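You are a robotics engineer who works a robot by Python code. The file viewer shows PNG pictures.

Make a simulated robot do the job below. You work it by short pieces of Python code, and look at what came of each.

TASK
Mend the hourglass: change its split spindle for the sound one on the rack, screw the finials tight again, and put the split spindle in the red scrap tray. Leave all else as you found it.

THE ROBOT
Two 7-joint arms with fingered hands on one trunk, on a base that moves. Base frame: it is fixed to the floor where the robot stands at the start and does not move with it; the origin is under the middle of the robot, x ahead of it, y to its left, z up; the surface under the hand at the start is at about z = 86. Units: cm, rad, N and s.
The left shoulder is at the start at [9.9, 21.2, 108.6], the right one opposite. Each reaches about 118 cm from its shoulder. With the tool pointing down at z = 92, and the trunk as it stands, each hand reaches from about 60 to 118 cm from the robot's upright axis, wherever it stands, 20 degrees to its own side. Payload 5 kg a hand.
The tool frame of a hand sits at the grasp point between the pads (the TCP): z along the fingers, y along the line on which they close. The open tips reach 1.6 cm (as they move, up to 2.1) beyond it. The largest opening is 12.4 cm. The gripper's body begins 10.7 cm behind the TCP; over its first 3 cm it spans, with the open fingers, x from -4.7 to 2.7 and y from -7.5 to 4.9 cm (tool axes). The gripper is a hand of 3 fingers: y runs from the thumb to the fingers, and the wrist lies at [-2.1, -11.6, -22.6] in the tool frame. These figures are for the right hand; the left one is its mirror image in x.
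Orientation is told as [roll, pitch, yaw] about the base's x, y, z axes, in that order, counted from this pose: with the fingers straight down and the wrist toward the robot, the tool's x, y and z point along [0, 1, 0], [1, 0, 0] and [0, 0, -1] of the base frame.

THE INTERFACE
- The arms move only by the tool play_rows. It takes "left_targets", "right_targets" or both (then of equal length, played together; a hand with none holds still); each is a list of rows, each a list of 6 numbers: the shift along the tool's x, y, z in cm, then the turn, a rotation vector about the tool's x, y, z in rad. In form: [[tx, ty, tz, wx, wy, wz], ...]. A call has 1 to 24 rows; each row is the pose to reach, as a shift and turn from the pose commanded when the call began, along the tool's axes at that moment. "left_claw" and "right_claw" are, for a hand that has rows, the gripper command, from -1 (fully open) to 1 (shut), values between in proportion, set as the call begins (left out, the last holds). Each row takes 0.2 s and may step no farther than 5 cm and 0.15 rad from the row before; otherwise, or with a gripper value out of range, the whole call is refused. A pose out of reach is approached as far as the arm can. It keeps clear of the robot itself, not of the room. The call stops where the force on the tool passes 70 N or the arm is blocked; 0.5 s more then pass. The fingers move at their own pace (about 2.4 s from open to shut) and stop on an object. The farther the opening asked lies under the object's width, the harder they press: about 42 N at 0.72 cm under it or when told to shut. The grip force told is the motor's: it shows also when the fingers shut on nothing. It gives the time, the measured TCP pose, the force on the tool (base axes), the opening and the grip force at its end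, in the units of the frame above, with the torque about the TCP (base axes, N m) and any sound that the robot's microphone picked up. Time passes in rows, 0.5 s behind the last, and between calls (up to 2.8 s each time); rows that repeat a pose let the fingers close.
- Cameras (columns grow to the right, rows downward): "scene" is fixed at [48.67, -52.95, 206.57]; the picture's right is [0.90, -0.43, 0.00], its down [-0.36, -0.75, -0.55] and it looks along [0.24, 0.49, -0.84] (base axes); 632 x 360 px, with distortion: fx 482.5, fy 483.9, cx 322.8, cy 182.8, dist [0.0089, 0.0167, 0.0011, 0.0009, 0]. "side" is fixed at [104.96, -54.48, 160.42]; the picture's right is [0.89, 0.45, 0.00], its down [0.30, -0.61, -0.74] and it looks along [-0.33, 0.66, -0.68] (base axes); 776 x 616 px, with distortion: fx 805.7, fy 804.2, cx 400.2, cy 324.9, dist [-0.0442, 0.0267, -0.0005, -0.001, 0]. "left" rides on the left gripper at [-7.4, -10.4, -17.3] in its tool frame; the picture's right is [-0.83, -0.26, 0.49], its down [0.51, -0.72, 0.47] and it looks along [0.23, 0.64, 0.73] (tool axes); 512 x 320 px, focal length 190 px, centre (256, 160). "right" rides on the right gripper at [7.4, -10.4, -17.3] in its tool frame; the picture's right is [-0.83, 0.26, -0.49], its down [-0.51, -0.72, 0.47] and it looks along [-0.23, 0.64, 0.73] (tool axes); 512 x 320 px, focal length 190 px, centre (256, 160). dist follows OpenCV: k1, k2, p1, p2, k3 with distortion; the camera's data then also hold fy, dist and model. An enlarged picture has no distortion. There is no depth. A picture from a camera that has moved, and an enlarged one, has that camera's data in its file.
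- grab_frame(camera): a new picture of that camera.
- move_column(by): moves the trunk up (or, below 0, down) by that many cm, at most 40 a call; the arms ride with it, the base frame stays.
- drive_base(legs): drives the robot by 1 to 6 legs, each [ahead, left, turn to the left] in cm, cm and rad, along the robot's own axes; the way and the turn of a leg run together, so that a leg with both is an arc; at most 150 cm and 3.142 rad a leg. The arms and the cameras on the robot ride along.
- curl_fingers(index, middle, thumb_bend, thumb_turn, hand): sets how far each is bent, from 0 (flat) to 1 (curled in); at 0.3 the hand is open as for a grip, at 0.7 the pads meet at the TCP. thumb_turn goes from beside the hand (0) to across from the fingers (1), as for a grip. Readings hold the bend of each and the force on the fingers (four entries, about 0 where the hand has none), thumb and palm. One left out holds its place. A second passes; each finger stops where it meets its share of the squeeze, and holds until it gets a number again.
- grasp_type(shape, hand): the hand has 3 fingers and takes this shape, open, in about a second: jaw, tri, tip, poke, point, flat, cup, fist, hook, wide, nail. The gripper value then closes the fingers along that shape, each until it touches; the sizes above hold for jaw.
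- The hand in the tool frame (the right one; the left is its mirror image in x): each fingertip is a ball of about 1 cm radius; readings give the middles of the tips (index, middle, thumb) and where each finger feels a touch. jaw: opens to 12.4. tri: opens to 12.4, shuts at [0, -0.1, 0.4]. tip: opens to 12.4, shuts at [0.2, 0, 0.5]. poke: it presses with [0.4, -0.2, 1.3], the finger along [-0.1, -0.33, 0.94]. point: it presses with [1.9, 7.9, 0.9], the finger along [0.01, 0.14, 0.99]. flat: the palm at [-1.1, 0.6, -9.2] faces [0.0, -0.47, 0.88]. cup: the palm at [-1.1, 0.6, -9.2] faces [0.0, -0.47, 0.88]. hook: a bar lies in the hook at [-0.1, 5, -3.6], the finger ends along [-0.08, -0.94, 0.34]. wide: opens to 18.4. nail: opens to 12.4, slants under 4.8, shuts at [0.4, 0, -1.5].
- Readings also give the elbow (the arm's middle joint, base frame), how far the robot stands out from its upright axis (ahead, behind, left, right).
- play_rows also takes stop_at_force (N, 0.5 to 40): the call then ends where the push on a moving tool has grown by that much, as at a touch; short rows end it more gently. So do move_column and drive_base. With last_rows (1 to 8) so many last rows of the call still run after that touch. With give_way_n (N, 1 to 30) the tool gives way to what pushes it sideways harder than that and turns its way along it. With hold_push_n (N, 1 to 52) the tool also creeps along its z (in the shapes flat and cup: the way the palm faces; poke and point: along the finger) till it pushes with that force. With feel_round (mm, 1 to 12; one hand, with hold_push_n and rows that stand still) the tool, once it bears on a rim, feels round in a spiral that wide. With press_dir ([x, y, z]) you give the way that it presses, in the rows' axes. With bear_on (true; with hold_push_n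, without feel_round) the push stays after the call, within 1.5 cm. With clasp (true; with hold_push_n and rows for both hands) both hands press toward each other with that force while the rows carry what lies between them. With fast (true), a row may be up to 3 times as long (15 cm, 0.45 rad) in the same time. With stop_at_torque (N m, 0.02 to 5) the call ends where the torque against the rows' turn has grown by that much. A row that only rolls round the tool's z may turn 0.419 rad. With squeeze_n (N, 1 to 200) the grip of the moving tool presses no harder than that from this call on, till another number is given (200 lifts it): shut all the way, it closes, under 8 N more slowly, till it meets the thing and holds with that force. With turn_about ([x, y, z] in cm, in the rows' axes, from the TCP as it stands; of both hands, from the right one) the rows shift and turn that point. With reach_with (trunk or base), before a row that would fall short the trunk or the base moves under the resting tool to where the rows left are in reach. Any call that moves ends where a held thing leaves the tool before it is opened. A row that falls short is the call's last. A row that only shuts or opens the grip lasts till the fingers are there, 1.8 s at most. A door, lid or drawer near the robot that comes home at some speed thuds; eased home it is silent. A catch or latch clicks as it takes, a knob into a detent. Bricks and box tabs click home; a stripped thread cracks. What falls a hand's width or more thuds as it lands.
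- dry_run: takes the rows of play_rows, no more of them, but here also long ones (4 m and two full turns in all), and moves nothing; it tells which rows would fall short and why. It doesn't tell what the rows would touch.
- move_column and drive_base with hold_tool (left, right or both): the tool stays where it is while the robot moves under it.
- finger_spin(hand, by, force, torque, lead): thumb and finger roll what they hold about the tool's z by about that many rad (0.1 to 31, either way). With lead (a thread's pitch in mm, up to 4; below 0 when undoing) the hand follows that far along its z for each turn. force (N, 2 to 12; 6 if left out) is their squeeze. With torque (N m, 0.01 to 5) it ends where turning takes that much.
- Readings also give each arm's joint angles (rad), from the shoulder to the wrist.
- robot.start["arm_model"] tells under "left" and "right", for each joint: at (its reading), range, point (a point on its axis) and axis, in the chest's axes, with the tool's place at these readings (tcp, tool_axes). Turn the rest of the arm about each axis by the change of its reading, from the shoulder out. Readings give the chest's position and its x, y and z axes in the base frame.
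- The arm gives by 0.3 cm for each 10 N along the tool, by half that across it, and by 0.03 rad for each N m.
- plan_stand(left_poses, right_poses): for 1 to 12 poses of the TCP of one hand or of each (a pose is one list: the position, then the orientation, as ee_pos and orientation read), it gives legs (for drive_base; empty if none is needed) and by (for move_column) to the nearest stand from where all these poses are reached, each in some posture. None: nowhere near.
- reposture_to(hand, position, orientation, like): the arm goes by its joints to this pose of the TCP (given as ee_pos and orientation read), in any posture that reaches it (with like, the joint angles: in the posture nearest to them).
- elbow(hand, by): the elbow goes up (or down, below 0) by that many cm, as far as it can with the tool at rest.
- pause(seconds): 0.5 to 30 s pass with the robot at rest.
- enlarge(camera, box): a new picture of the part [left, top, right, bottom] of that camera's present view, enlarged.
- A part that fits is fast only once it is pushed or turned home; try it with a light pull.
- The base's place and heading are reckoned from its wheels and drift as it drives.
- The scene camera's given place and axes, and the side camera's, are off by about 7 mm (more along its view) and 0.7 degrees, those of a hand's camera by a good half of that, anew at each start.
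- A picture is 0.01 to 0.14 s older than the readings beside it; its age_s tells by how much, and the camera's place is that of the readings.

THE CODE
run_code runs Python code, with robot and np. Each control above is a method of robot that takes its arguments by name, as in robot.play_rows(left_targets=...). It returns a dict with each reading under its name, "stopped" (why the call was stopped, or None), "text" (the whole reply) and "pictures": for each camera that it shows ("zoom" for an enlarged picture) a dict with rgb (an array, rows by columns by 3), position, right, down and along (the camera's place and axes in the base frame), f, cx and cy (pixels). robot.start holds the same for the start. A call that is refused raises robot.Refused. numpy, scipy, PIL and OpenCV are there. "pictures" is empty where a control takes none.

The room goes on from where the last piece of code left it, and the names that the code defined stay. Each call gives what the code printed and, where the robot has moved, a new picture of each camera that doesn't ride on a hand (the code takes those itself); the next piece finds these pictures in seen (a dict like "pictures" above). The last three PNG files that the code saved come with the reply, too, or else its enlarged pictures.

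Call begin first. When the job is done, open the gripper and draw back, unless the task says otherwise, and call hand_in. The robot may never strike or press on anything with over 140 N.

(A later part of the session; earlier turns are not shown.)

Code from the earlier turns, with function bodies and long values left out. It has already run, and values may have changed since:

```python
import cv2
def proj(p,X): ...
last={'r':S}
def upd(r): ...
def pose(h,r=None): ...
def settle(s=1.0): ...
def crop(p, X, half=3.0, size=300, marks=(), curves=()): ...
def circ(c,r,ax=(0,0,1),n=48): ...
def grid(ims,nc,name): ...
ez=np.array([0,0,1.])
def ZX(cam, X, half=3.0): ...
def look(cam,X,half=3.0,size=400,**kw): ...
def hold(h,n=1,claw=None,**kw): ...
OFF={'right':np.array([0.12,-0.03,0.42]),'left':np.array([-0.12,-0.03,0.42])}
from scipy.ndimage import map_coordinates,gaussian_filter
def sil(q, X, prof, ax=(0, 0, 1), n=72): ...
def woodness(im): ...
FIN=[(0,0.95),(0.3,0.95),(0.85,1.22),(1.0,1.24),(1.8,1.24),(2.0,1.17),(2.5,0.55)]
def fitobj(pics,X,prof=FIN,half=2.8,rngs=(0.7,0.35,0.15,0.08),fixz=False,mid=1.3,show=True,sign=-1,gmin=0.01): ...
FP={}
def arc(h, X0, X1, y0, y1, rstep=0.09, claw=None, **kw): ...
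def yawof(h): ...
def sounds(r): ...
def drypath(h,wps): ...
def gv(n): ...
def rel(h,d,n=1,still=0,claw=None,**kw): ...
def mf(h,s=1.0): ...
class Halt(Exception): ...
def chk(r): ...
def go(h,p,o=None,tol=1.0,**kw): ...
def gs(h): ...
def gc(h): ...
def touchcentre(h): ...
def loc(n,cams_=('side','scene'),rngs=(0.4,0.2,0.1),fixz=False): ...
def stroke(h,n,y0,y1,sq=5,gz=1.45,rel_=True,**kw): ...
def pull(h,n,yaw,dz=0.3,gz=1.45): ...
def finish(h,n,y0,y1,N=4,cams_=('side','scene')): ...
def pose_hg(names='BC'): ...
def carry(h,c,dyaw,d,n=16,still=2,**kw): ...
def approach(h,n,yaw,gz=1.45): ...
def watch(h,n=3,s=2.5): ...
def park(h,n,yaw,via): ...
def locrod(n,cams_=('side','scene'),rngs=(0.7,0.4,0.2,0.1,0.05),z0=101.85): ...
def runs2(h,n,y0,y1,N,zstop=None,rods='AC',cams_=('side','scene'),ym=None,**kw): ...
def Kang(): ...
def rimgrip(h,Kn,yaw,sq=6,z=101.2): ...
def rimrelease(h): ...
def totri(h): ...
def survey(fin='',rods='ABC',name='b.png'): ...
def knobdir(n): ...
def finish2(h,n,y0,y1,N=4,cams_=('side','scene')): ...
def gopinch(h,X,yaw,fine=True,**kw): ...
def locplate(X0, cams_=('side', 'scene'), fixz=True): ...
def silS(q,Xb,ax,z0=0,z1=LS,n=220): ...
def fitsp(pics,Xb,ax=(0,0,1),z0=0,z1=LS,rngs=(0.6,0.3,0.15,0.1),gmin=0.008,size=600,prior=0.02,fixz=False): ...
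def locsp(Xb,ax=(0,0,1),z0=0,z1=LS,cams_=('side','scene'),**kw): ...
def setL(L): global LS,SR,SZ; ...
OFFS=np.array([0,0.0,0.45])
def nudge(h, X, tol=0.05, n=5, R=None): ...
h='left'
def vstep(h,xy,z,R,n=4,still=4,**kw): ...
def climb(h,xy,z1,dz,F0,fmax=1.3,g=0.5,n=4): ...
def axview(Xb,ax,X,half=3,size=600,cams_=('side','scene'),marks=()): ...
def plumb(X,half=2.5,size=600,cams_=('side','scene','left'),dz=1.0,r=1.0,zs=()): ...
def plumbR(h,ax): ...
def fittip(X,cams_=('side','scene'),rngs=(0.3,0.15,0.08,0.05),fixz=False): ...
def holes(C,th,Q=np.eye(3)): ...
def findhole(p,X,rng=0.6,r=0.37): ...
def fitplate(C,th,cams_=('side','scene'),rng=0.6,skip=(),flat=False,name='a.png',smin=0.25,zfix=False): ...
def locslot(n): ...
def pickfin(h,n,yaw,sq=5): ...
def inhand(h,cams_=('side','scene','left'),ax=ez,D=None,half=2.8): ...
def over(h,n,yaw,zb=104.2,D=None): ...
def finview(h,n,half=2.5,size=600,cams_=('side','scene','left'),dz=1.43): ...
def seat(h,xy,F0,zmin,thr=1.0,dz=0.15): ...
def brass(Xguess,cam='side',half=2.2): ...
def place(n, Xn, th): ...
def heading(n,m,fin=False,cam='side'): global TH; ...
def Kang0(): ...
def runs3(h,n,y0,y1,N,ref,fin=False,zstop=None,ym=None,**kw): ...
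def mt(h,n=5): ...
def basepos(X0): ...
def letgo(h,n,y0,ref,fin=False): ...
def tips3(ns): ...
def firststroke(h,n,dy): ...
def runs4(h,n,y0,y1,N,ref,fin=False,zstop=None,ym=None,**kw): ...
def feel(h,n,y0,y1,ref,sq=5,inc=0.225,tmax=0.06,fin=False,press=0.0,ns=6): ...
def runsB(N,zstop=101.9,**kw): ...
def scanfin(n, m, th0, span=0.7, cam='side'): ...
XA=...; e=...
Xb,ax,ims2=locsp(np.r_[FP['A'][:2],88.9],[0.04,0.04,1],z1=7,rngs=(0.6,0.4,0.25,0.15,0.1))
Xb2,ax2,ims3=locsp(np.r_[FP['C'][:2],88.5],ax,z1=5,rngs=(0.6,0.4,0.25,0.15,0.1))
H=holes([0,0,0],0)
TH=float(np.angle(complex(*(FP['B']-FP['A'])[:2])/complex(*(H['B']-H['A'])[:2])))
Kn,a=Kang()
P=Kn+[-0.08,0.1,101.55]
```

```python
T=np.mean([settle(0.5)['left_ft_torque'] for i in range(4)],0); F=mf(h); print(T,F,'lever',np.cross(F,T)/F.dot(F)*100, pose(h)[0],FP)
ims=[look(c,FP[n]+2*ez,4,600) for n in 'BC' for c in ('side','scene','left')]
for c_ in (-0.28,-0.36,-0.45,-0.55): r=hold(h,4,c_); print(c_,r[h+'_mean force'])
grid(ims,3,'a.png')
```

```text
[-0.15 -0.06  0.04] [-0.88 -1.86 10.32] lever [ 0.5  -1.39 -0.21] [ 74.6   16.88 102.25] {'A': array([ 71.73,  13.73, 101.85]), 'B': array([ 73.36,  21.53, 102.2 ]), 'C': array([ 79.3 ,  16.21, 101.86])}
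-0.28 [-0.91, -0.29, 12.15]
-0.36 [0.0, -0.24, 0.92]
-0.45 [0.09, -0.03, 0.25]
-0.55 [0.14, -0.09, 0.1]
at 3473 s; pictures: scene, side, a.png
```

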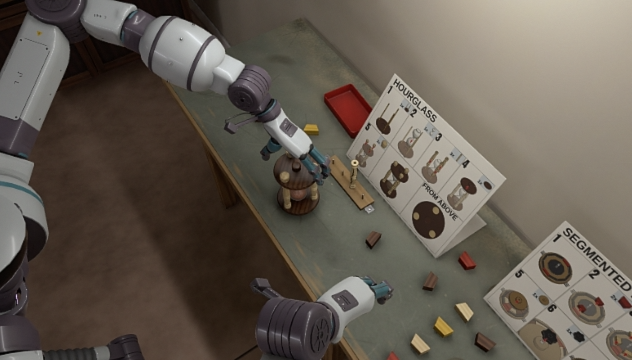

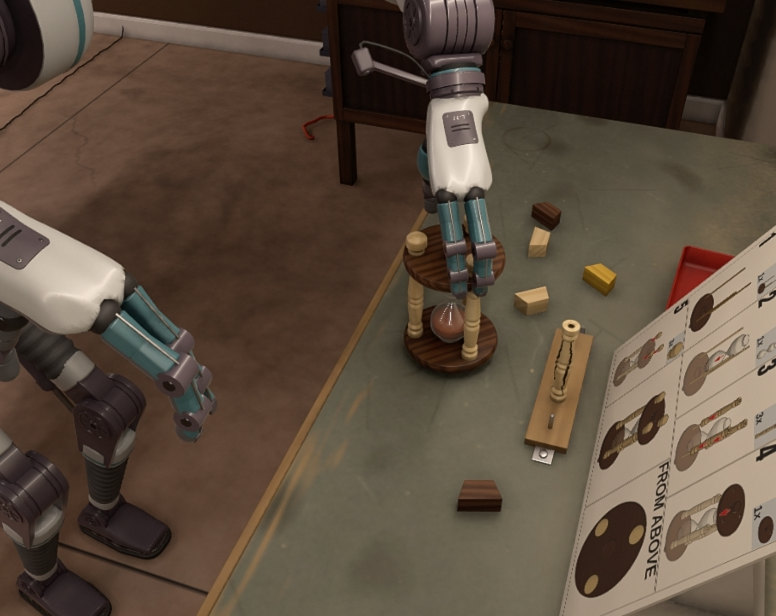

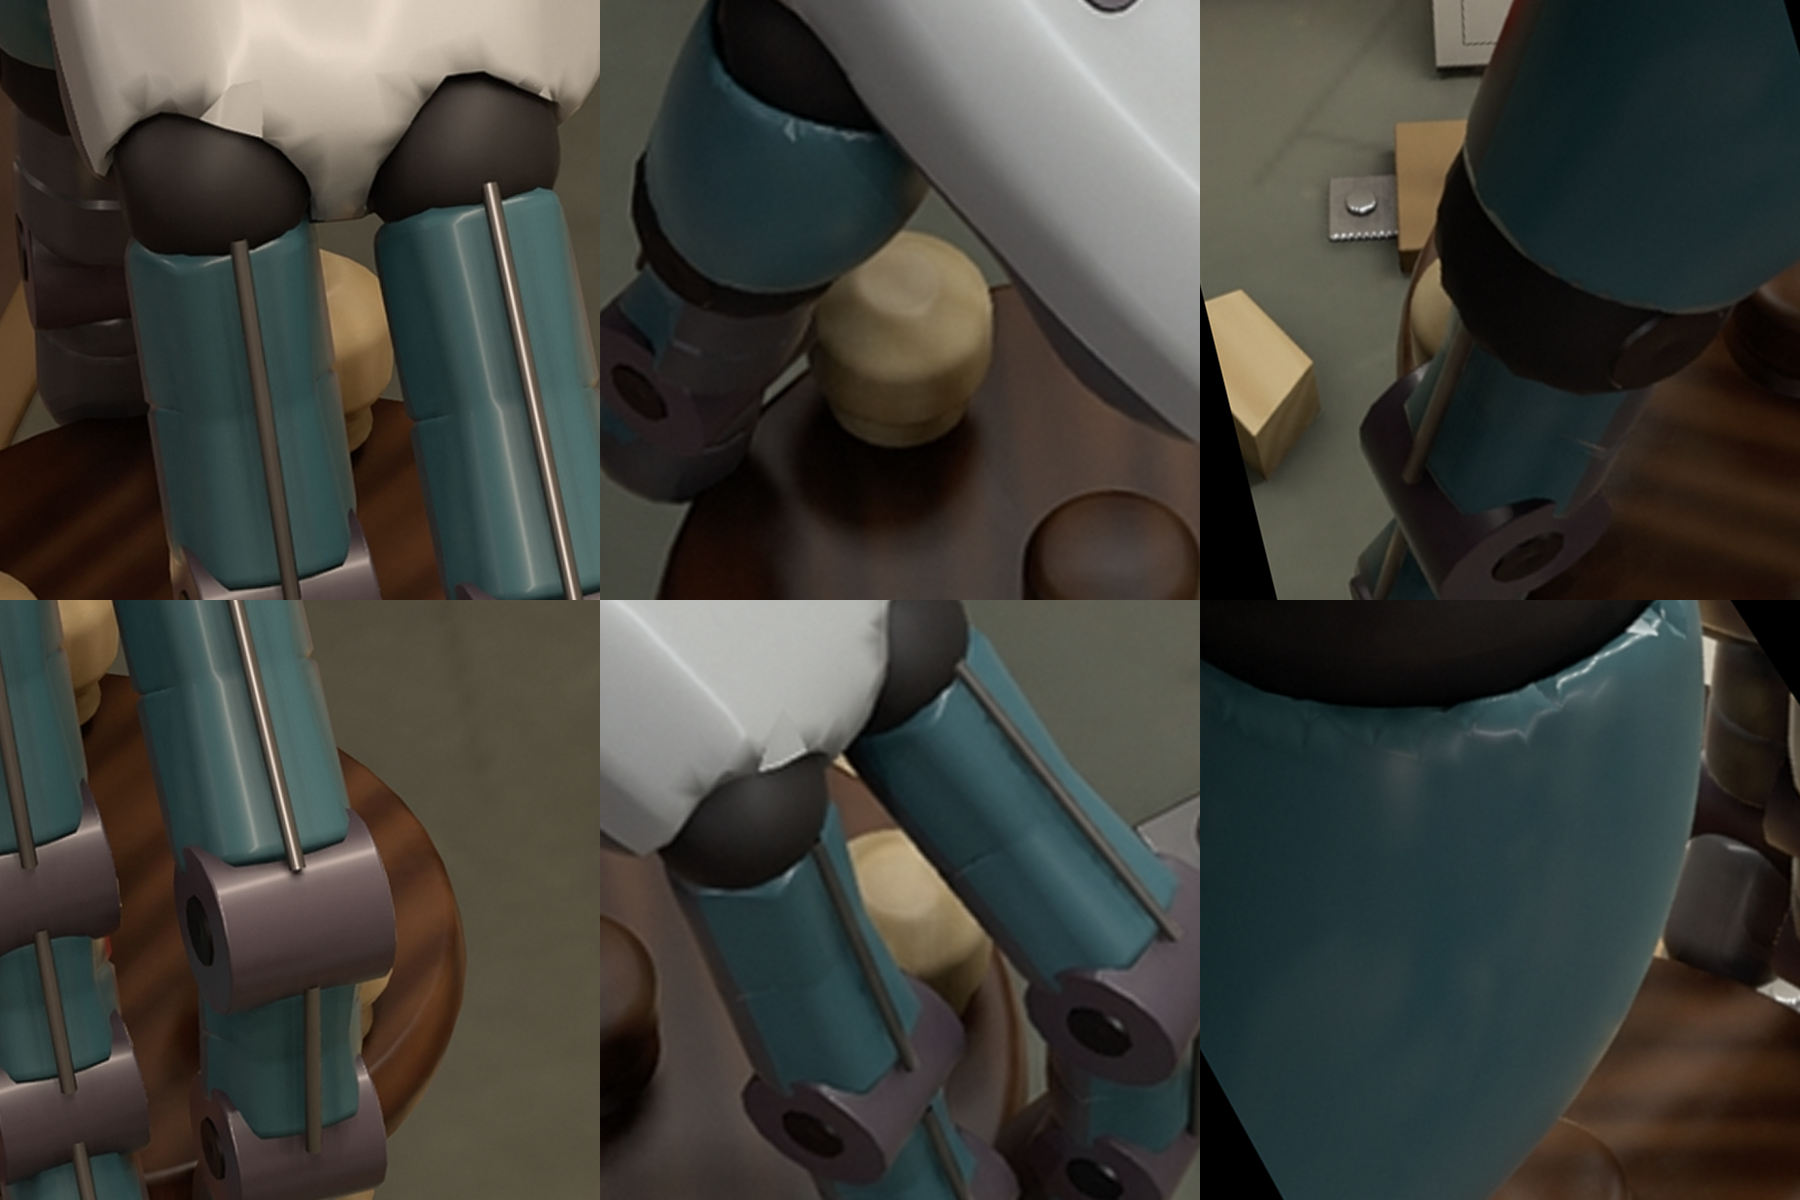

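```python
rel(h,[0,0,11],12,1); go(h,[72,36,116],[0,0,-0.8],step=3)
def fullsurvey(K0,th0,span=0.5,rad=2.0):
    # search centre and heading for three light heads on the dark plate, then fit each
    global TH
    q=crop(ZX('side',np.r_[K0[:2],103],10),np.r_[K0[:2],103],10,500); W=np.log(woodness(q['raw'])+15); best=[]
    X0=np.r_[K0[:2],101.9]; P3,p2,nn=sil(q,X0,FIN,n=24); P3=P3-X0
    for th in th0+np.arange(-span,span,0.04):
        H=holes([0,0,0],th); PP=np.vstack([P3+H[n] for n in 'ABC']); N3=np.vstack([nn]*3)
        for dx in np.arange(-rad,rad,0.2):
            for dy in np.arange(-rad,rad,0.2):
                u=proj(q,PP+X0+[dx,dy,0]); a=(u-5*N3).astype(int).clip(0,499); b=(u+5*N3).astype(int).clip(0,499)
                best.append((np.mean(W[a[:,1],a[:,0]]-W[b[:,1],b[:,0]]),th,dx,dy))
    s,th,dx,dy=max(best); H=holes(X0+[dx,dy,0],th); print('score',round(s,2))
    for n in 'ABC': FP[n]=np.r_[H[n][:2],FP[n][2]]
    Kn,a=survey('ABC',''); H=holes([0,0,0],0)
    TH=float(np.mean([np.angle(complex(*(FP[n]-Kn)[:2])/complex(*H[n][:2])) for n in 'ABC'])); return Kn,a
Kn,a=fullsurvey(Kn,np.radians(-55))
print([round(np.degrees(np.arctan2(*(FP[n]-Kn)[1::-1])),1) for n in 'ABC'])
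grid([look(c,Kn+95*ez,10,600) for c in ('side','scene')],2,'a.png')
```

```text
score 0.67
A [ 71.47  15.02 101.84] 0.011
B [ 76.05  21.5  102.2 ] 0.012
C [ 79.4   14.27 101.86] 0.011
[np.float64(7.95), np.float64(7.97), np.float64(7.97)]
K [75.64 16.93  0.  ] moved [1.61 2.47] turned -59.6
[np.float64(-155.3), np.float64(84.8), np.float64(-35.2)]
at 3477 s; pictures: scene, side, b.png, a.png
```

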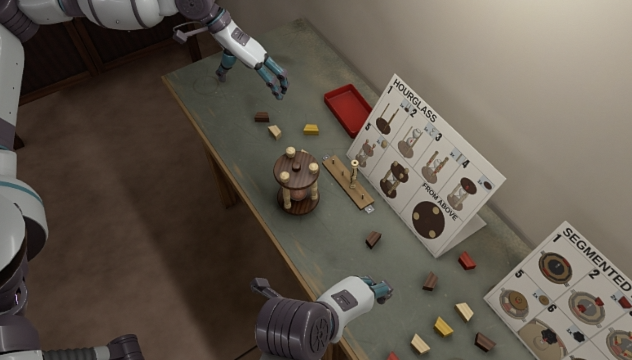

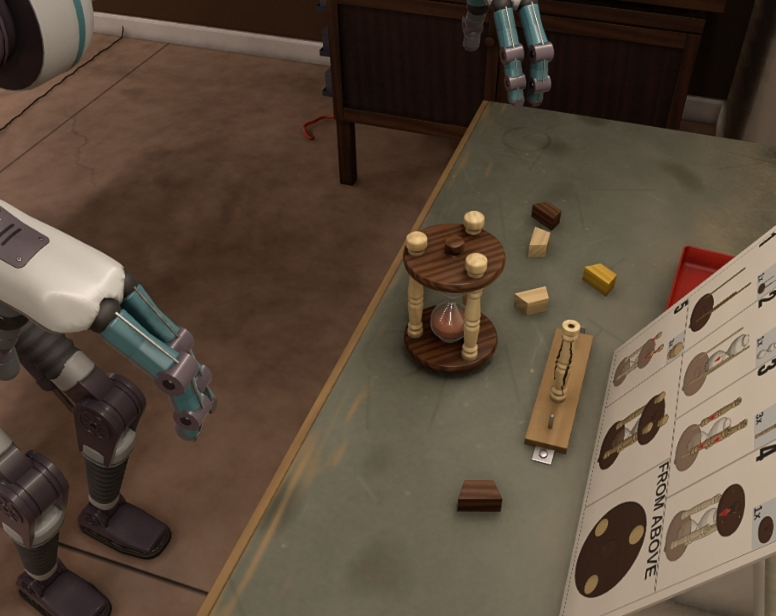

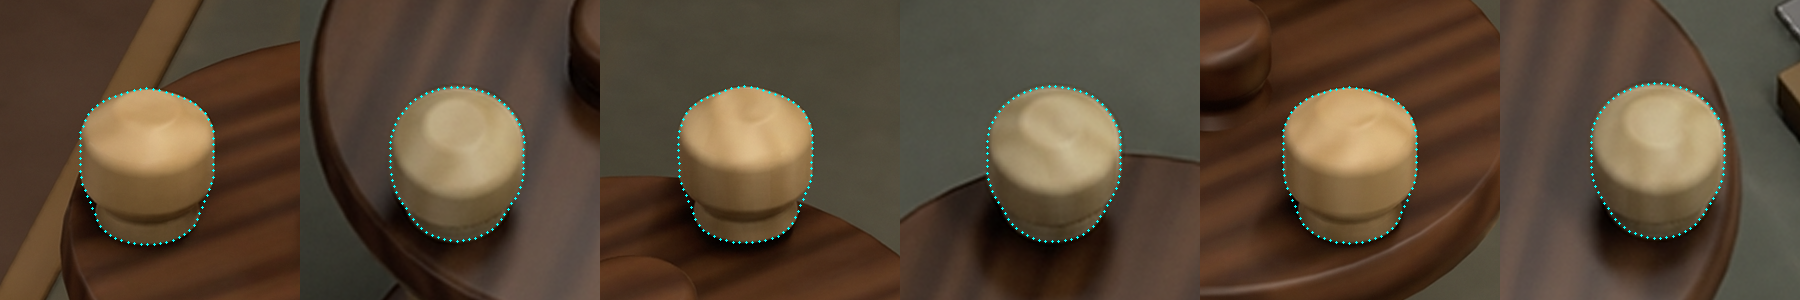

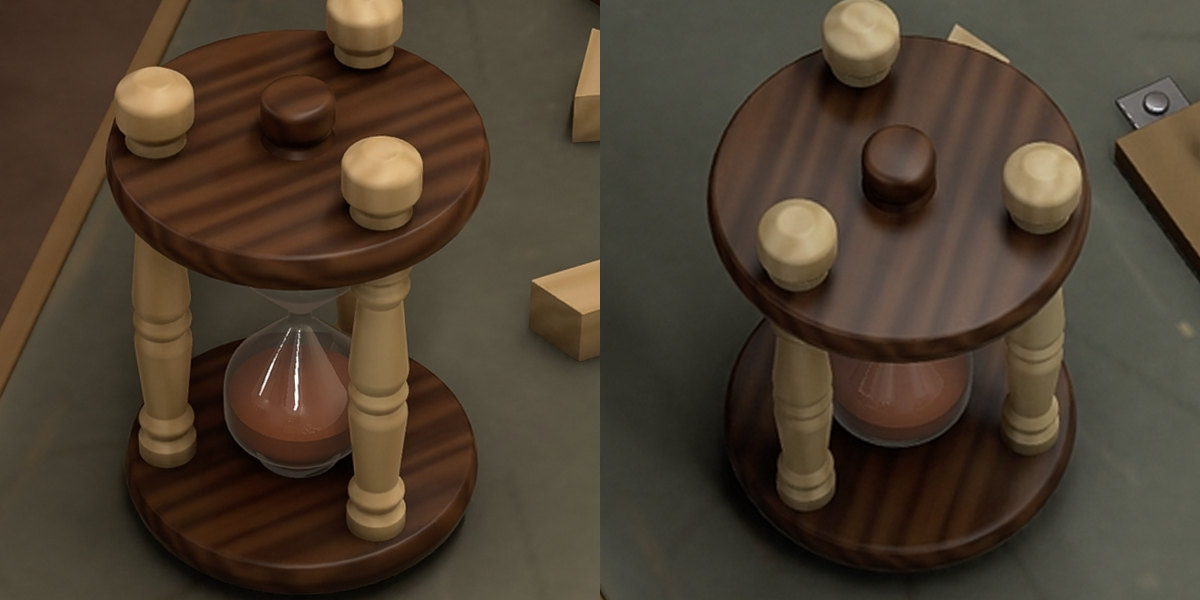

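```python
OFF[h]=OFFS.copy(); upd(robot.grasp_type(shape='tri',hand=h)); hold(h,8,0.45); gs(h)
def wrap(a): return (a+np.pi)%(2*np.pi)-np.pi
def rngp(n):
    kd=knobdir(n); return wrap(kd+np.radians(143)),wrap(kd+np.radians(83))
y0,y1=rngp('B'); print(y0,y1)
B=FP['B']; print(drypath(h,[(B+10*ez,[0,0,y1]),(B+2*ez,[0,0,y1]),(B+2*ez,[0,0,y0])]))
BIAS=np.array([-0.08,-0.15,0.08]); Xg=B+1.45*ez+BIAS
chk(gopinch(h,Xg+8*ez,y1+0.2,step=2.5,fine=False)); chk(gopinch(h,Xg+3*ez,y1+0.2,step=1.5)); chk(gopinch(h,Xg,y1+0.2,step=0.6,stop_at_force=2.5))
def track(n,ref):
    global TH
    s,TH=scanfin(n,ref,TH,span=0.45); return heading(n,ref,True)
def runsP(n,ref,N,zstop=101.9,**kw):
    IM=[]
    try:
        for k in range(N):
            y0,y1=rngp(n)
            r=stroke(h,n,y0,y1,**kw)
            if r['stopped']:
                print('   STOP',r['stopped']); c=gc(h); chk(arc(h,c,c,yawof(h),y1,0.1))
            X,e,ims=loc(n); print('      ->',X,X-FP[n],round(e,3)); IM+=ims[:1]
            if e>0.035 or np.linalg.norm((X-FP[n])[:2])>0.55: raise Halt('check the finial')
            FP[n]=X; t0=TH; track(n,ref)
            if abs(TH-t0)>np.radians(7): print('the frame turned along'); break
            if X[2]<=zstop: break
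    finally:
        if IM: grid(IM,6,'a.png')
runsP('B','C',3,sq=4.5,stop_at_torque=0.08)
```

```text
grip 3.39 [[-1.2, 2.6, 0.5], [1.19, 2.73, 0.44], [0.04, -2.81, 0.32]] [0.0, 0.0, 0.1, 0.0, 0.1, 0.1]
0.835080988785827 -0.21211656241077081
every row is in reach
B start [ 0.05 -0.07  0.14] end [ 0.08 -0.05  0.07] yaw -0.21 tc [0.11 0.06] [0.15 0.1 ] w 1.69 F [0.89, 1.36, 2.23] Tz 0.03
      -> [ 76.21  21.55 102.2 ] [ 0.15  0.05 -0.  ] 0.013
      heading -63.4 (vs first -60.5) dist 7.96 centre [75.72 16.98]
B start [-0.    0.02  0.07] end [0.07 0.1  0.08] yaw -0.22 tc [0.16 0.13] [0.12 0.25] w 1.47 F [0.36, 0.36, -0.34] Tz 0.04
      -> [ 76.44  21.62 102.17] [ 0.23  0.07 -0.02] 0.017
      heading -65.0 (vs first -62.1) dist 7.95 centre [75.82 17.06]
B start [-0.07 -0.09  0.02] end [-0.01  0.04  0.02] yaw -0.26 tc [-0.02  0.27] [0.18 0.25] w 1.96 F [0.18, 0.63, 0.24] Tz 0.02
      -> [ 76.62  21.66 102.17] [ 0.18  0.04 -0.  ] 0.019
      heading -66.3 (vs first -63.3) dist 7.95 centre [75.9  17.12]
at 3530 s; pictures: scene, side, a.png
```

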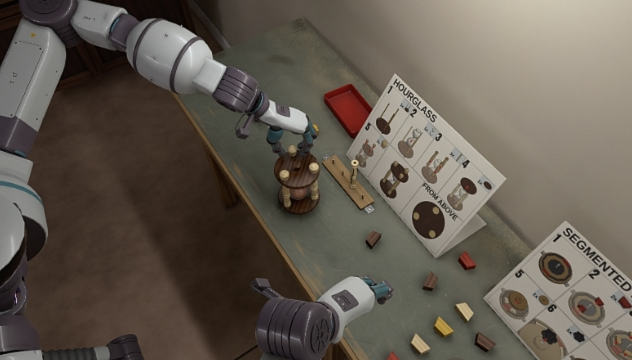

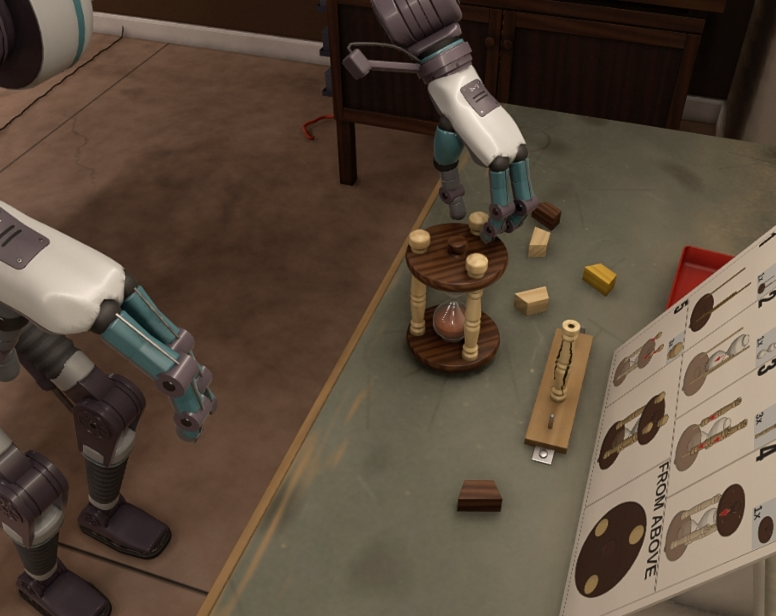

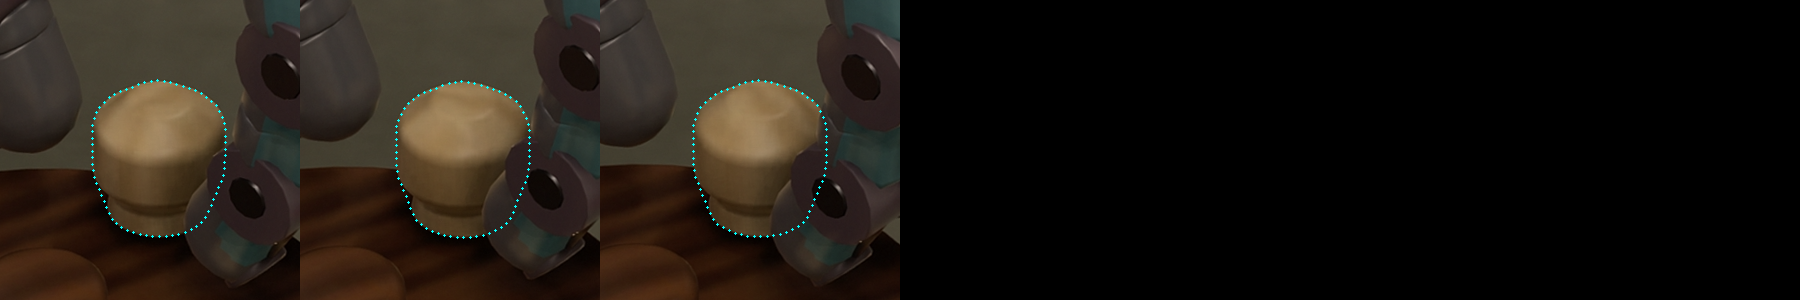

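```python
def runsP(n,ref,N,zstop=101.9,vy=0.35,**kw):
    IM=[]
    try:
        for k in range(N):
            y0,y1=rngp(n)
            r=stroke(h,n,y0,y1,**kw)
            if r['stopped']: print('   STOP',r['stopped'])
            c=FP[n]+1.45*ez+BIAS; chk(arc(h,gc(h),c,yawof(h),float(np.clip(0.15,y1,y0)),0.1))
            X,e,ims=loc(n); print('      ->',X,X-FP[n],round(e,3)); IM+=ims[:1]
            if e>0.035 or np.linalg.norm((X-FP[n])[:2])>0.55: raise Halt('check the finial')
            FP[n]=X; t0=TH; track(n,ref)
            if abs(TH-t0)>np.radians(7): print('the frame turned along'); break
            if X[2]<=zstop: break
    finally:
        if IM: grid(IM,6,'a.png')
BIAS=np.array([-0.01,-0.05,0.05])
runsP('B','C',7,sq=4.5,stop_at_torque=0.08)
```

```text
B start [-0.05 -0.09 -0.05] end [-0.16 -0.08 -0.12] yaw -0.28 tc [0.34 0.1 ] [0.3  0.02] w 1.71 F [-0.17, 0.23, 0.18] Tz 0.03
      -> [ 76.63  21.8  102.14] [ 0.02  0.13 -0.04] 0.014
      heading -66.3 (vs first -63.4) dist 7.97 centre [75.91 17.25]
B start [-0.03  0.13  0.1 ] end [0.01 0.09 0.18] yaw -0.27 tc [-0.12 -0.04] [-0.08 -0.06] w 1.39 F [1.0, 1.01, 0.81] Tz 0.0
      -> [ 76.57  21.83 102.13] [-0.06  0.03 -0.01] 0.013
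      heading -65.8 (vs first -62.9) dist 7.96 centre [75.89 17.28]
B start [ 0.04  0.14 -0.05] end [-0.01  0.09 -0.07] yaw -0.27 tc [ 0.06 -0.1 ] [-0.1  -0.18] w 1.75 F [0.09, 0.66, 0.05] Tz 0.01
      -> [ 76.5   21.88 102.11] [-0.07  0.05 -0.01] 0.014
      heading -65.3 (vs first -62.4) dist 7.96 centre [75.86 17.32]
B start [-0.02 -0.08  0.12] end [-0.26  0.02 -0.02] yaw -0.27 tc [0.05 0.21] [0.18 0.14] w 1.62 F [-0.33, 0.08, 0.23] Tz 0.01
      -> [ 76.55  21.92 102.11] [0.05 0.04 0.  ] 0.013
      heading -66.4 (vs first -63.4) dist 7.95 centre [75.82 17.37]
B start [ 0.06  0.05 -0.05] end [ 0.05  0.06 -0.01] yaw -0.28 tc [0.19 0.22] [0.23 0.24] w 1.47 F [0.19, 1.57, 1.71] Tz 0.01
      -> [ 76.93  22.02 102.11] [ 0.38  0.1  -0.  ] 0.015
      heading -70.8 (vs first -67.8) dist 7.94 centre [75.86 17.54]
B start [0.03 0.06 0.01] end [ 0.02  0.06 -0.04] yaw -0.36 tc [ 0.13 -0.09] [ 0.08 -0.09] w 1.38 F [-0.72, -1.55, 0.9] Tz 0.0
      -> [ 76.92  22.1  102.06] [-0.02  0.09 -0.05] 0.013
      heading -73.6 (vs first -70.7) dist 7.97 centre [75.62 17.69]
B start [ 0.03 -0.02  0.08] end [0.05 0.03 0.12] yaw -0.41 tc [-0.07  0.15] [-0.01  0.1 ] w 1.56 F [-0.1, 0.76, 0.44] Tz 0.02
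      -> [ 77.    22.09 102.06] [ 0.08 -0.01  0.  ] 0.013
      heading -74.1 (vs first -71.2) dist 7.96 centre [75.66 17.69]
at 3628 s; pictures: scene, side, a.png
```

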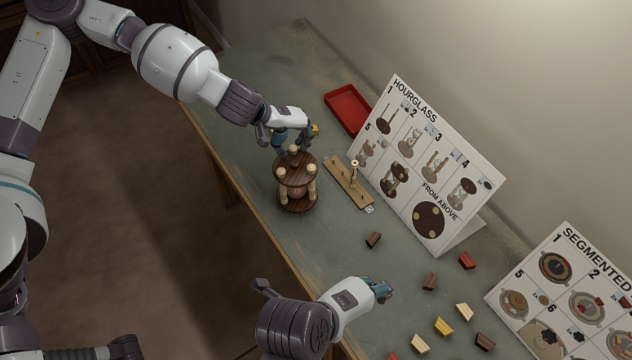

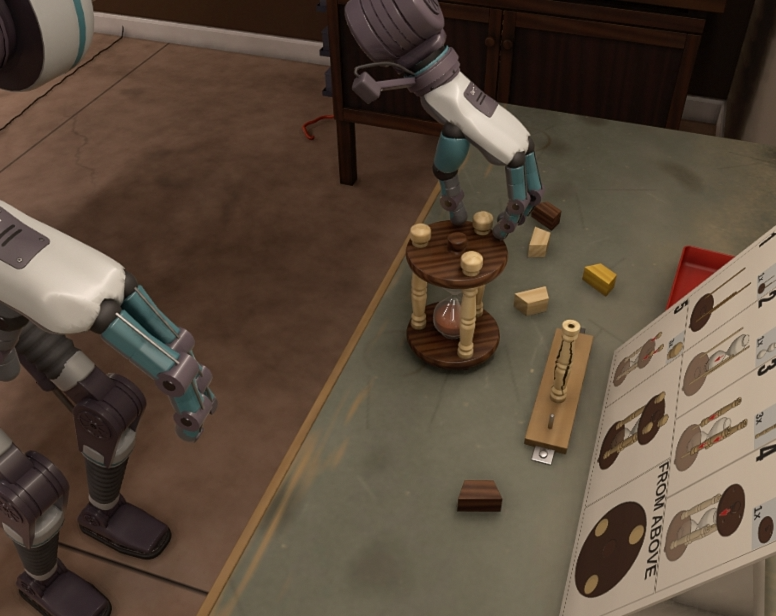

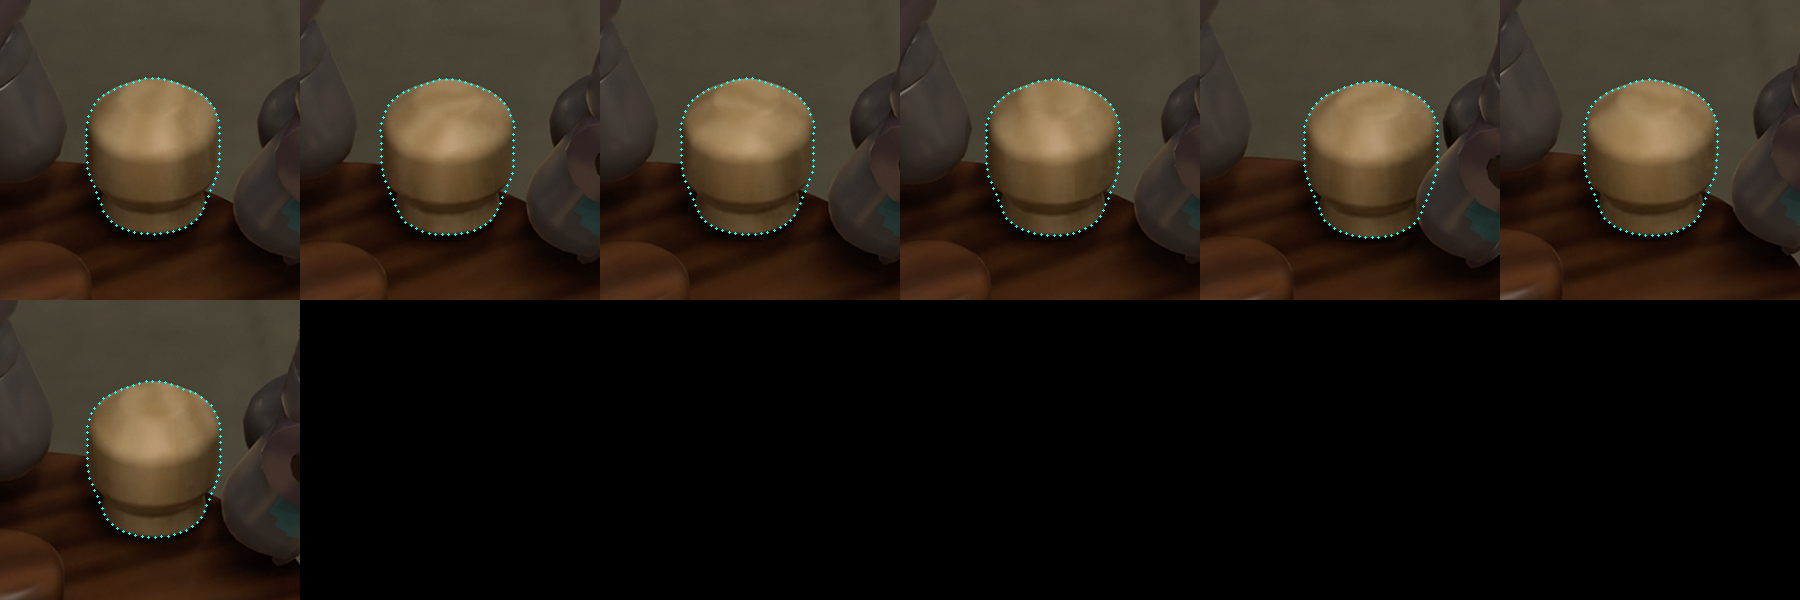

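```python
runsP('B','C',7,sq=4.5,stop_at_torque=0.08)
```

```text
B start [ 0.04  0.04 -0.03] end [-0.03  0.06  0.11] yaw -0.42 tc [ 0.2  -0.06] [ 0.21 -0.11] w 1.51 F [0.72, 0.61, 0.05] Tz 0.04
      -> [ 77.03  22.35 102.04] [ 0.03  0.25 -0.02] 0.012
      heading -73.9 (vs first -71.0) dist 7.96 centre [75.71 17.94]
B start [-0.08  0.05  0.04] end [-0.15 -0.05  0.12] yaw -0.41 tc [0.04 0.15] [0.21 0.08] w 1.65 F [0.24, 0.76, 0.42] Tz 0.03
      -> [ 77.21  22.38 102.03] [ 0.18  0.03 -0.01] 0.014
      heading -75.1 (vs first -72.2) dist 7.94 centre [75.8 18. ]
B start [ 0.08  0.11 -0.06] end [ 0.15  0.13 -0.15] yaw -0.44 tc [ 0.07 -0.06] [ 0.13 -0.01] w 1.68 F [0.45, 1.13, 0.63] Tz 0.02
      -> [ 77.39  22.5  102.03] [ 0.18  0.12 -0.  ] 0.013
      heading -76.1 (vs first -73.2) dist 7.94 centre [75.9  18.15]
B start [-0.04  0.08 -0.08] end [-0.02  0.06 -0.07] yaw -0.44 tc [ 0.06 -0.13] [ 0.08 -0.11] w 1.25 F [-0.38, -0.09, -0.11] Tz 0.02
      -> [ 77.42  22.64 101.99] [ 0.03  0.14 -0.03] 0.013
      heading -76.8 (vs first -73.9) dist 7.96 centre [75.89 18.3 ]
B start [ 0.03 -0.08  0.09] end [ 0.23 -0.04 -0.05] yaw -0.46 tc [ 0.17 -0.11] [ 0.12 -0.11] w 1.57 F [-0.97, -0.36, 0.24] Tz 0.05
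      -> [ 77.61  22.83 101.99] [ 0.19  0.2  -0.01] 0.015
      heading -81.8 (vs first -78.9) dist 7.97 centre [75.69 18.65]
B start [ 0.15 -0.18  0.04] end [ 0.32 -0.08  0.08] yaw -0.55 tc [ 0.4  -0.14] [ 0.48 -0.18] w 1.51 F [-0.05, 0.3, 0.02] Tz 0.01
      -> [ 77.97  23.11 102.  ] [0.37 0.28 0.01] 0.014
      heading -88.5 (vs first -85.6) dist 7.94 centre [75.59 19.18]
B start [ 0.1  -0.1   0.06] end [ 0.06 -0.12  0.14] yaw -0.67 tc [ 0.28 -0.06] [ 0.33 -0.16] w 1.36 F [-0.36, 0.27, 0.15] Tz 0.02
      -> [ 78.14  23.21 101.96] [ 0.17  0.1  -0.04] 0.014
      heading -92.4 (vs first -89.4) dist 7.95 centre [75.5  19.45]
at 3720 s; pictures: scene, side, a.png
```

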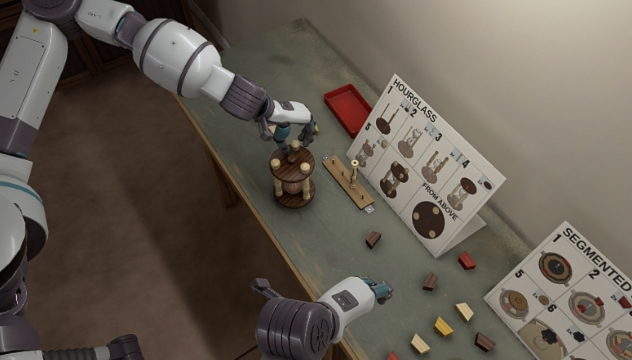

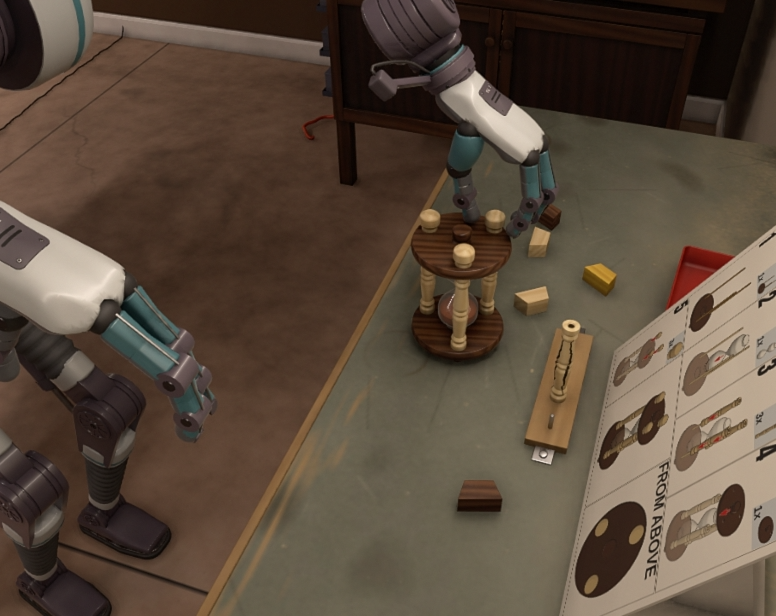

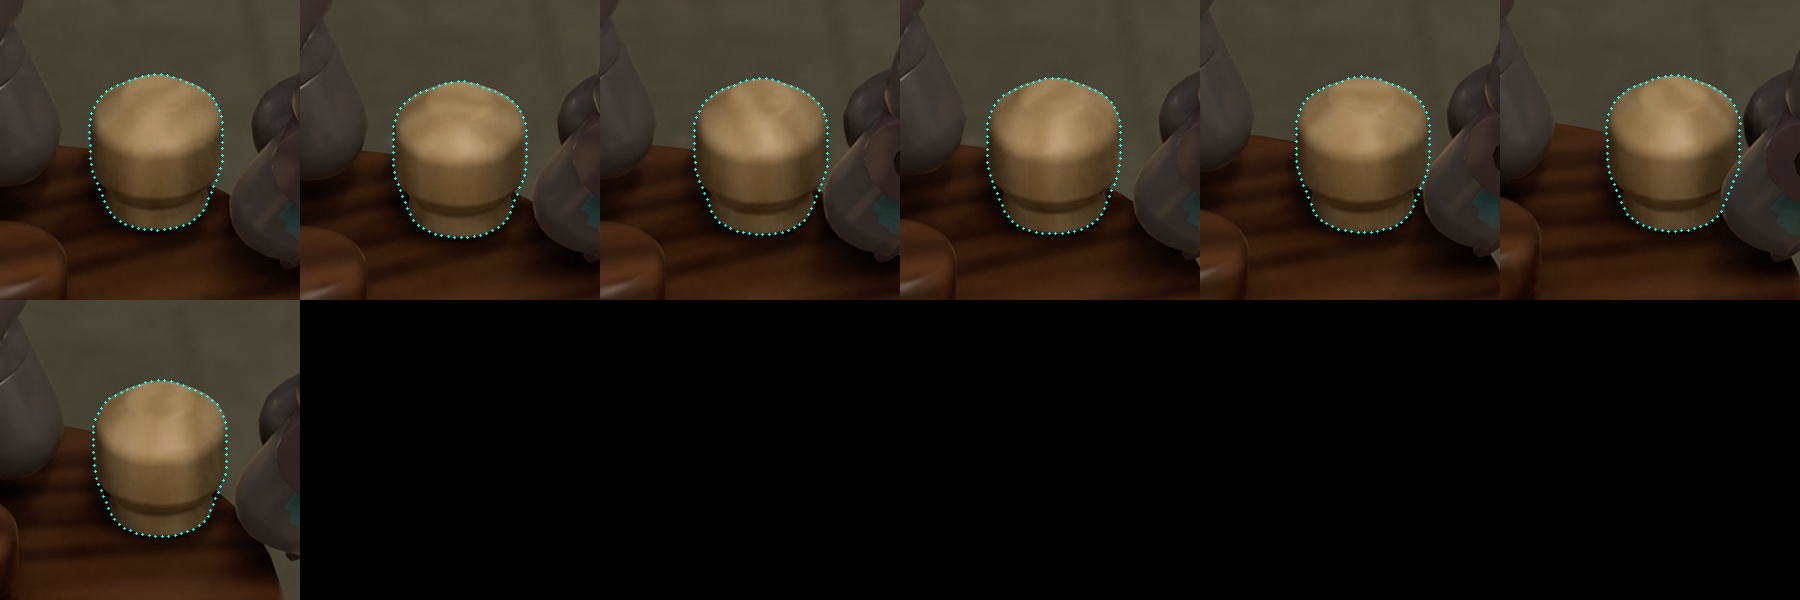

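```python
BIAS=np.array([-0.12,0.05,0.0])
runsP('B','C',5,zstop=101.895,sq=4.5,stop_at_torque=0.08)
```

```text
B start [ 0.02 -0.13  0.09] end [ 0.03 -0.15  0.14] yaw -0.73 tc [0.21 0.01] [ 0.11 -0.03] w 1.58 F [0.08, 0.25, 0.2] Tz 0.01
      -> [ 78.3   23.26 101.96] [0.16 0.05 0.  ] 0.013
      heading -93.1 (vs first -90.2) dist 7.94 centre [75.61 19.53]
B start [-0.12 -0.06  0.07] end [ 0.01 -0.08  0.07] yaw -0.75 tc [-0.05  0.17] [0.05 0.16] w 1.78 F [-0.22, 0.83, 0.28] Tz 0.01
      -> [ 78.38  23.25 101.96] [ 0.08 -0.01  0.  ] 0.013
      heading -93.5 (vs first -90.6) dist 7.93 centre [75.66 19.54]
B start [0.04 0.03 0.03] end [0.09 0.06 0.01] yaw -0.75 tc [0.14 0.1 ] [0.17 0.17] w 1.78 F [0.37, 1.03, -0.28] Tz 0.05
      -> [ 78.5   23.22 101.94] [ 0.12 -0.03 -0.02] 0.013
      heading -94.4 (vs first -91.5) dist 7.94 centre [75.72 19.56]
B start [ 0.06 -0.09  0.  ] end [ 0.08 -0.03 -0.06] yaw -0.78 tc [0.06 0.06] [0.08 0.02] w 1.79 F [0.09, 0.11, 0.02] Tz 0.02
      -> [ 78.61  23.19 101.93] [ 0.11 -0.03 -0.01] 0.013
      heading -95.3 (vs first -92.3) dist 7.94 centre [75.78 19.57]
B start [-0.06 -0.01  0.07] end [-0.05 -0.01  0.08] yaw -0.79 tc [ 0.02 -0.  ] [-0.02  0.1 ] w 1.55 F [0.57, -0.07, 0.28] Tz 0.04
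      -> [ 78.64  23.22 101.9 ] [ 0.02  0.03 -0.03] 0.013
      heading -95.3 (vs first -92.4) dist 7.95 centre [75.81 19.6 ]
at 3788 s; pictures: scene, side, a.png
```

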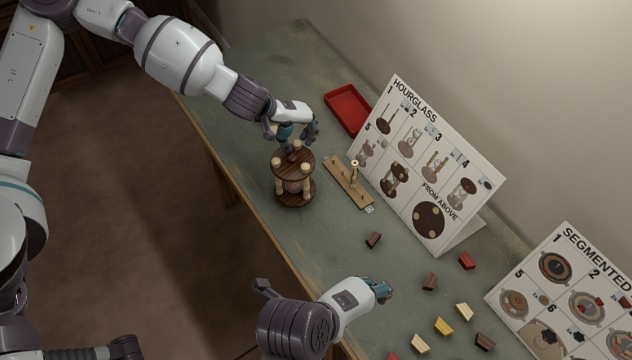

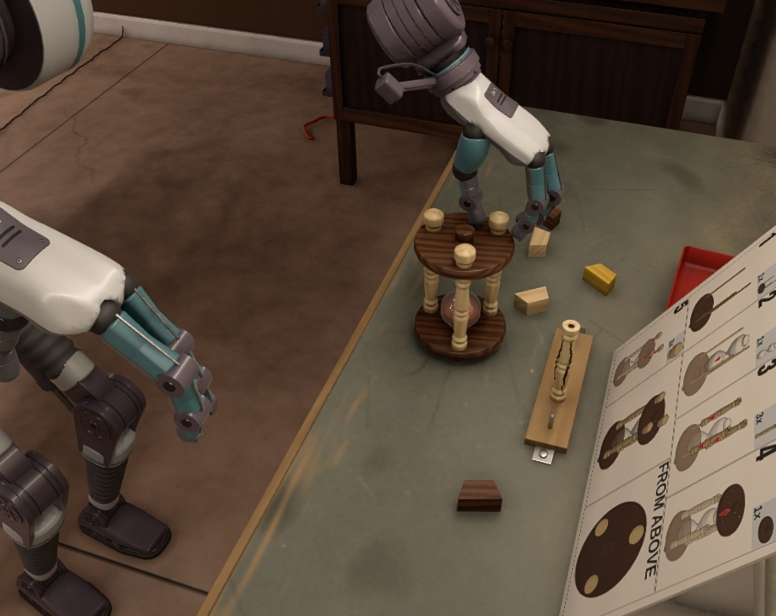

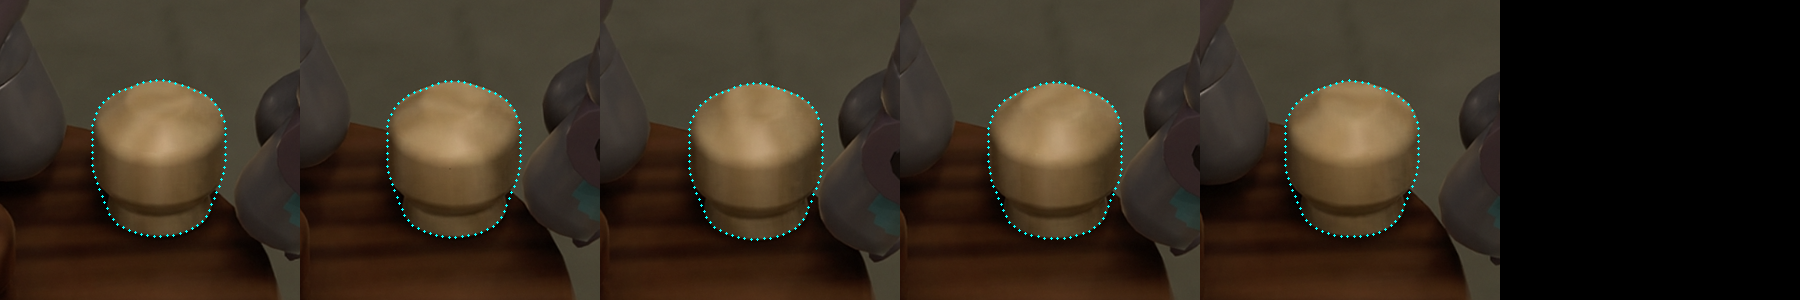

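```python
def capmap(n,cam='scene',reps=2):
    X=FP[n]; rr=np.linspace(0.25,1.1,35); zz=np.interp(rr,[0.55,1.17],[2.5,2.0]); t=np.radians(np.arange(0,360,2))
    P=X+np.stack([rr[:,None]*np.cos(t),rr[:,None]*np.sin(t),zz[:,None]+0*t],-1); out=[]
    g=np.linspace(-1.2,1.2,160); uu,vv=np.meshgrid(g,g); r2=np.hypot(uu,vv); P2=X+np.stack([-vv,-uu,np.interp(r2,[0.55,1.17],[2.5,2.0])],-1); o2=[]
    for i in range(reps):
        p=ZX(cam,X+1.5*ez,2.0); im=np.asarray(p['rgb']).astype(np.float32)
        for PP,o_ in ((P,out),(P2,o2)):
            uv=(proj(p,PP.reshape(-1,3)).reshape(PP.shape[:2]+(2,))-0.5).astype(np.float32); o_.append(cv2.remap(im,uv[...,0],uv[...,1],cv2.INTER_LINEAR))
    return np.mean(out,0),np.mean(o2,0),r2<1.12
def feat(m):
    L=np.log(m.sum(-1)+5); L=gaussian_filter(L,1.0,mode=['nearest','wrap']); return L-gaussian_filter(L,(5,12),mode=['nearest','wrap'])
def capturn(m0,m1):
    a,b=feat(m0[0]),feat(m1[0]); c=np.array([(np.roll(a,k,1)*b).sum() for k in range(-90,90)])/np.sqrt((a*a).sum()*(b*b).sum())
    pk=[(int((i-90)*2),round(float(c[i]),2)) for i in range(180) if c[i]>=c[i-1] and c[i]>=c[(i+1)%180]]
    return sorted(pk,key=lambda x:-x[1])[:3]
def capim(m):
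    L=np.log(m[1].sum(-1)+5); L=gaussian_filter(L,1.5); w=m[2].astype(float); L=L-gaussian_filter(L*w,16)/np.maximum(gaussian_filter(w,16),1e-3)
    v=np.clip(128+L*1500,0,255)*m[2]; return cv2.resize(np.dstack([v]*3).astype(np.uint8),(300,300))
def letgo2(n,ref,vy=None):
    hold(h,2,0.62); hold(h,2,0.45); y0,y1=rngp(n); vy=float(np.clip(0.15,y1,y0)) if vy is None else vy
    chk(arc(h,gc(h),FP[n]+1.45*ez+BIAS,yawof(h),vy,0.1))
    X,e,ims=loc(n,rngs=(0.7,0.4,0.2,0.1)); print('      ->',X,X-FP[n],round(e,3))
    if e>0.035: grid(ims,2,'a.png'); raise Halt('check')
    FP[n]=X; track(n,ref); return capmap(n)
M=[capmap('B')]
for k in range(3):
    y0,y1=rngp('B'); hit,T0=feel(h,'B',y0,y1,'C',sq=5,inc=0.35,tmax=0.06,ns=5)
    M.append(letgo2('B','C')); print('   cap turn',capturn(M[-2],M[-1]))
    if hit: break
grid([capim(m) for m in M],4,'a.png')
```

```text
T0 -0.001
  yaw -0.09 Tz 0.053 [0.47, -0.62, -0.19] [1.8, 2.2, 0.0, 0.1, 2.9, 0.1]
  yaw -0.44 Tz 0.037 [0.75, -0.58, 0.59] [1.9, 2.1, 0.0, 0.0, 2.8, 0.0]
  yaw -0.78 Tz 0.065 [-0.92, -0.25, 0.18] [1.5, 2.9, 0.0, 0.0, 4.4, 0.1]
      -> [ 78.59  23.44 101.9 ] [-0.05  0.21  0.  ] 0.014
      heading -98.8 (vs first -95.8) dist 7.94 centre [75.55 19.99]
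   cap turn [(-26, 0.74), (30, 0.37), (160, 0.16)]
at 3814 s; pictures: scene, side, a.png
```

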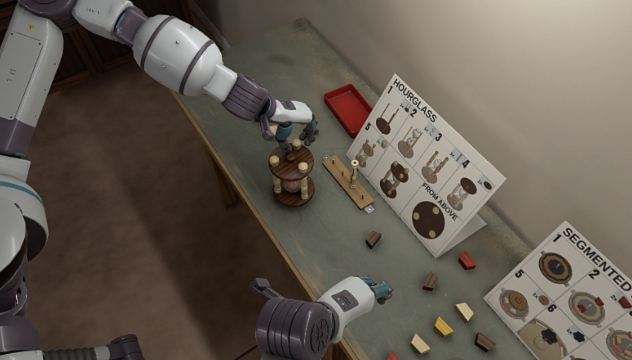

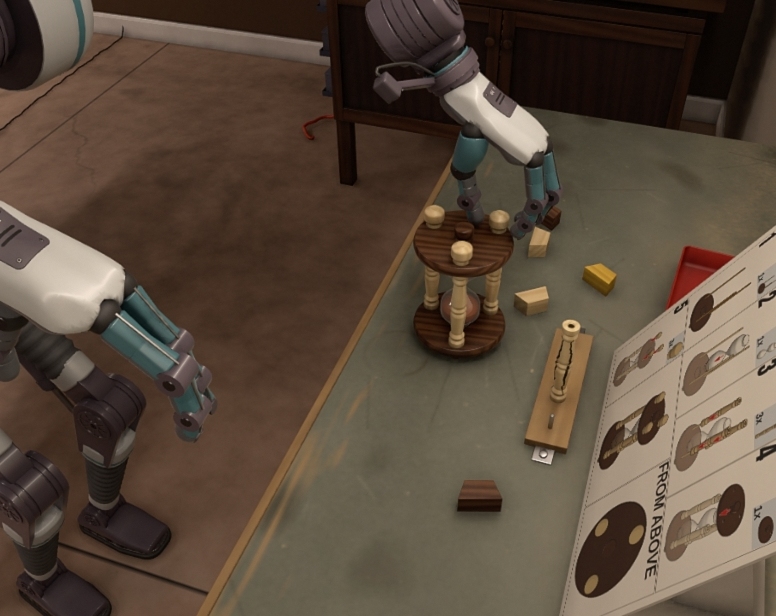

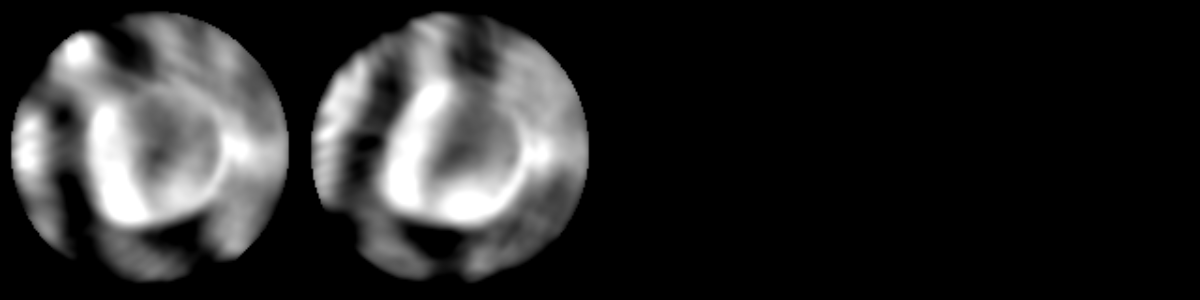

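```python
y0,y1=rngp('B'); t0=TH
hit,T0=feel(h,'B',y0,y1,'C',sq=8,inc=0.21,tmax=0.1,ns=6,press=0.05)
M.append(letgo2('B','C')); print('   cap turn',capturn(M[-2],M[-1]),'frame',np.degrees(TH-t0))
grid([capim(m) for m in M],4,'a.png')
```

```text
T0 0.009
  yaw -0.01 Tz 0.051 [0.21, -1.0, -0.04] [3.7, 4.9, 0.1, 0.0, 7.3, 0.0]
  yaw -0.22 Tz 0.048 [0.27, -0.71, 0.15] [6.4, 5.2, 0.0, 0.0, 7.4, 0.1]
  yaw -0.42 Tz 0.058 [-0.31, -1.13, -0.02] [3.1, 4.9, 0.1, 0.1, 7.4, 0.0]
  yaw -0.64 Tz 0.071 [0.94, 0.88, 2.57] [3.6, 5.4, 0.0, 0.0, 7.6, 0.0]
  yaw -0.85 Tz 0.019 [-0.54, -0.72, 2.45] [3.9, 5.4, 0.0, 0.0, 7.3, 0.0]
      -> [ 78.65  23.3  101.91] [ 0.06 -0.14  0.  ] 0.012
      heading -117.5 (vs first -114.5) dist 7.94 centre [74.66 21.01]
   cap turn [(-46, 0.59), (6, 0.43), (-166, 0.27)] frame -18.66606901012555
at 3854 s; pictures: scene, side, a.png
```

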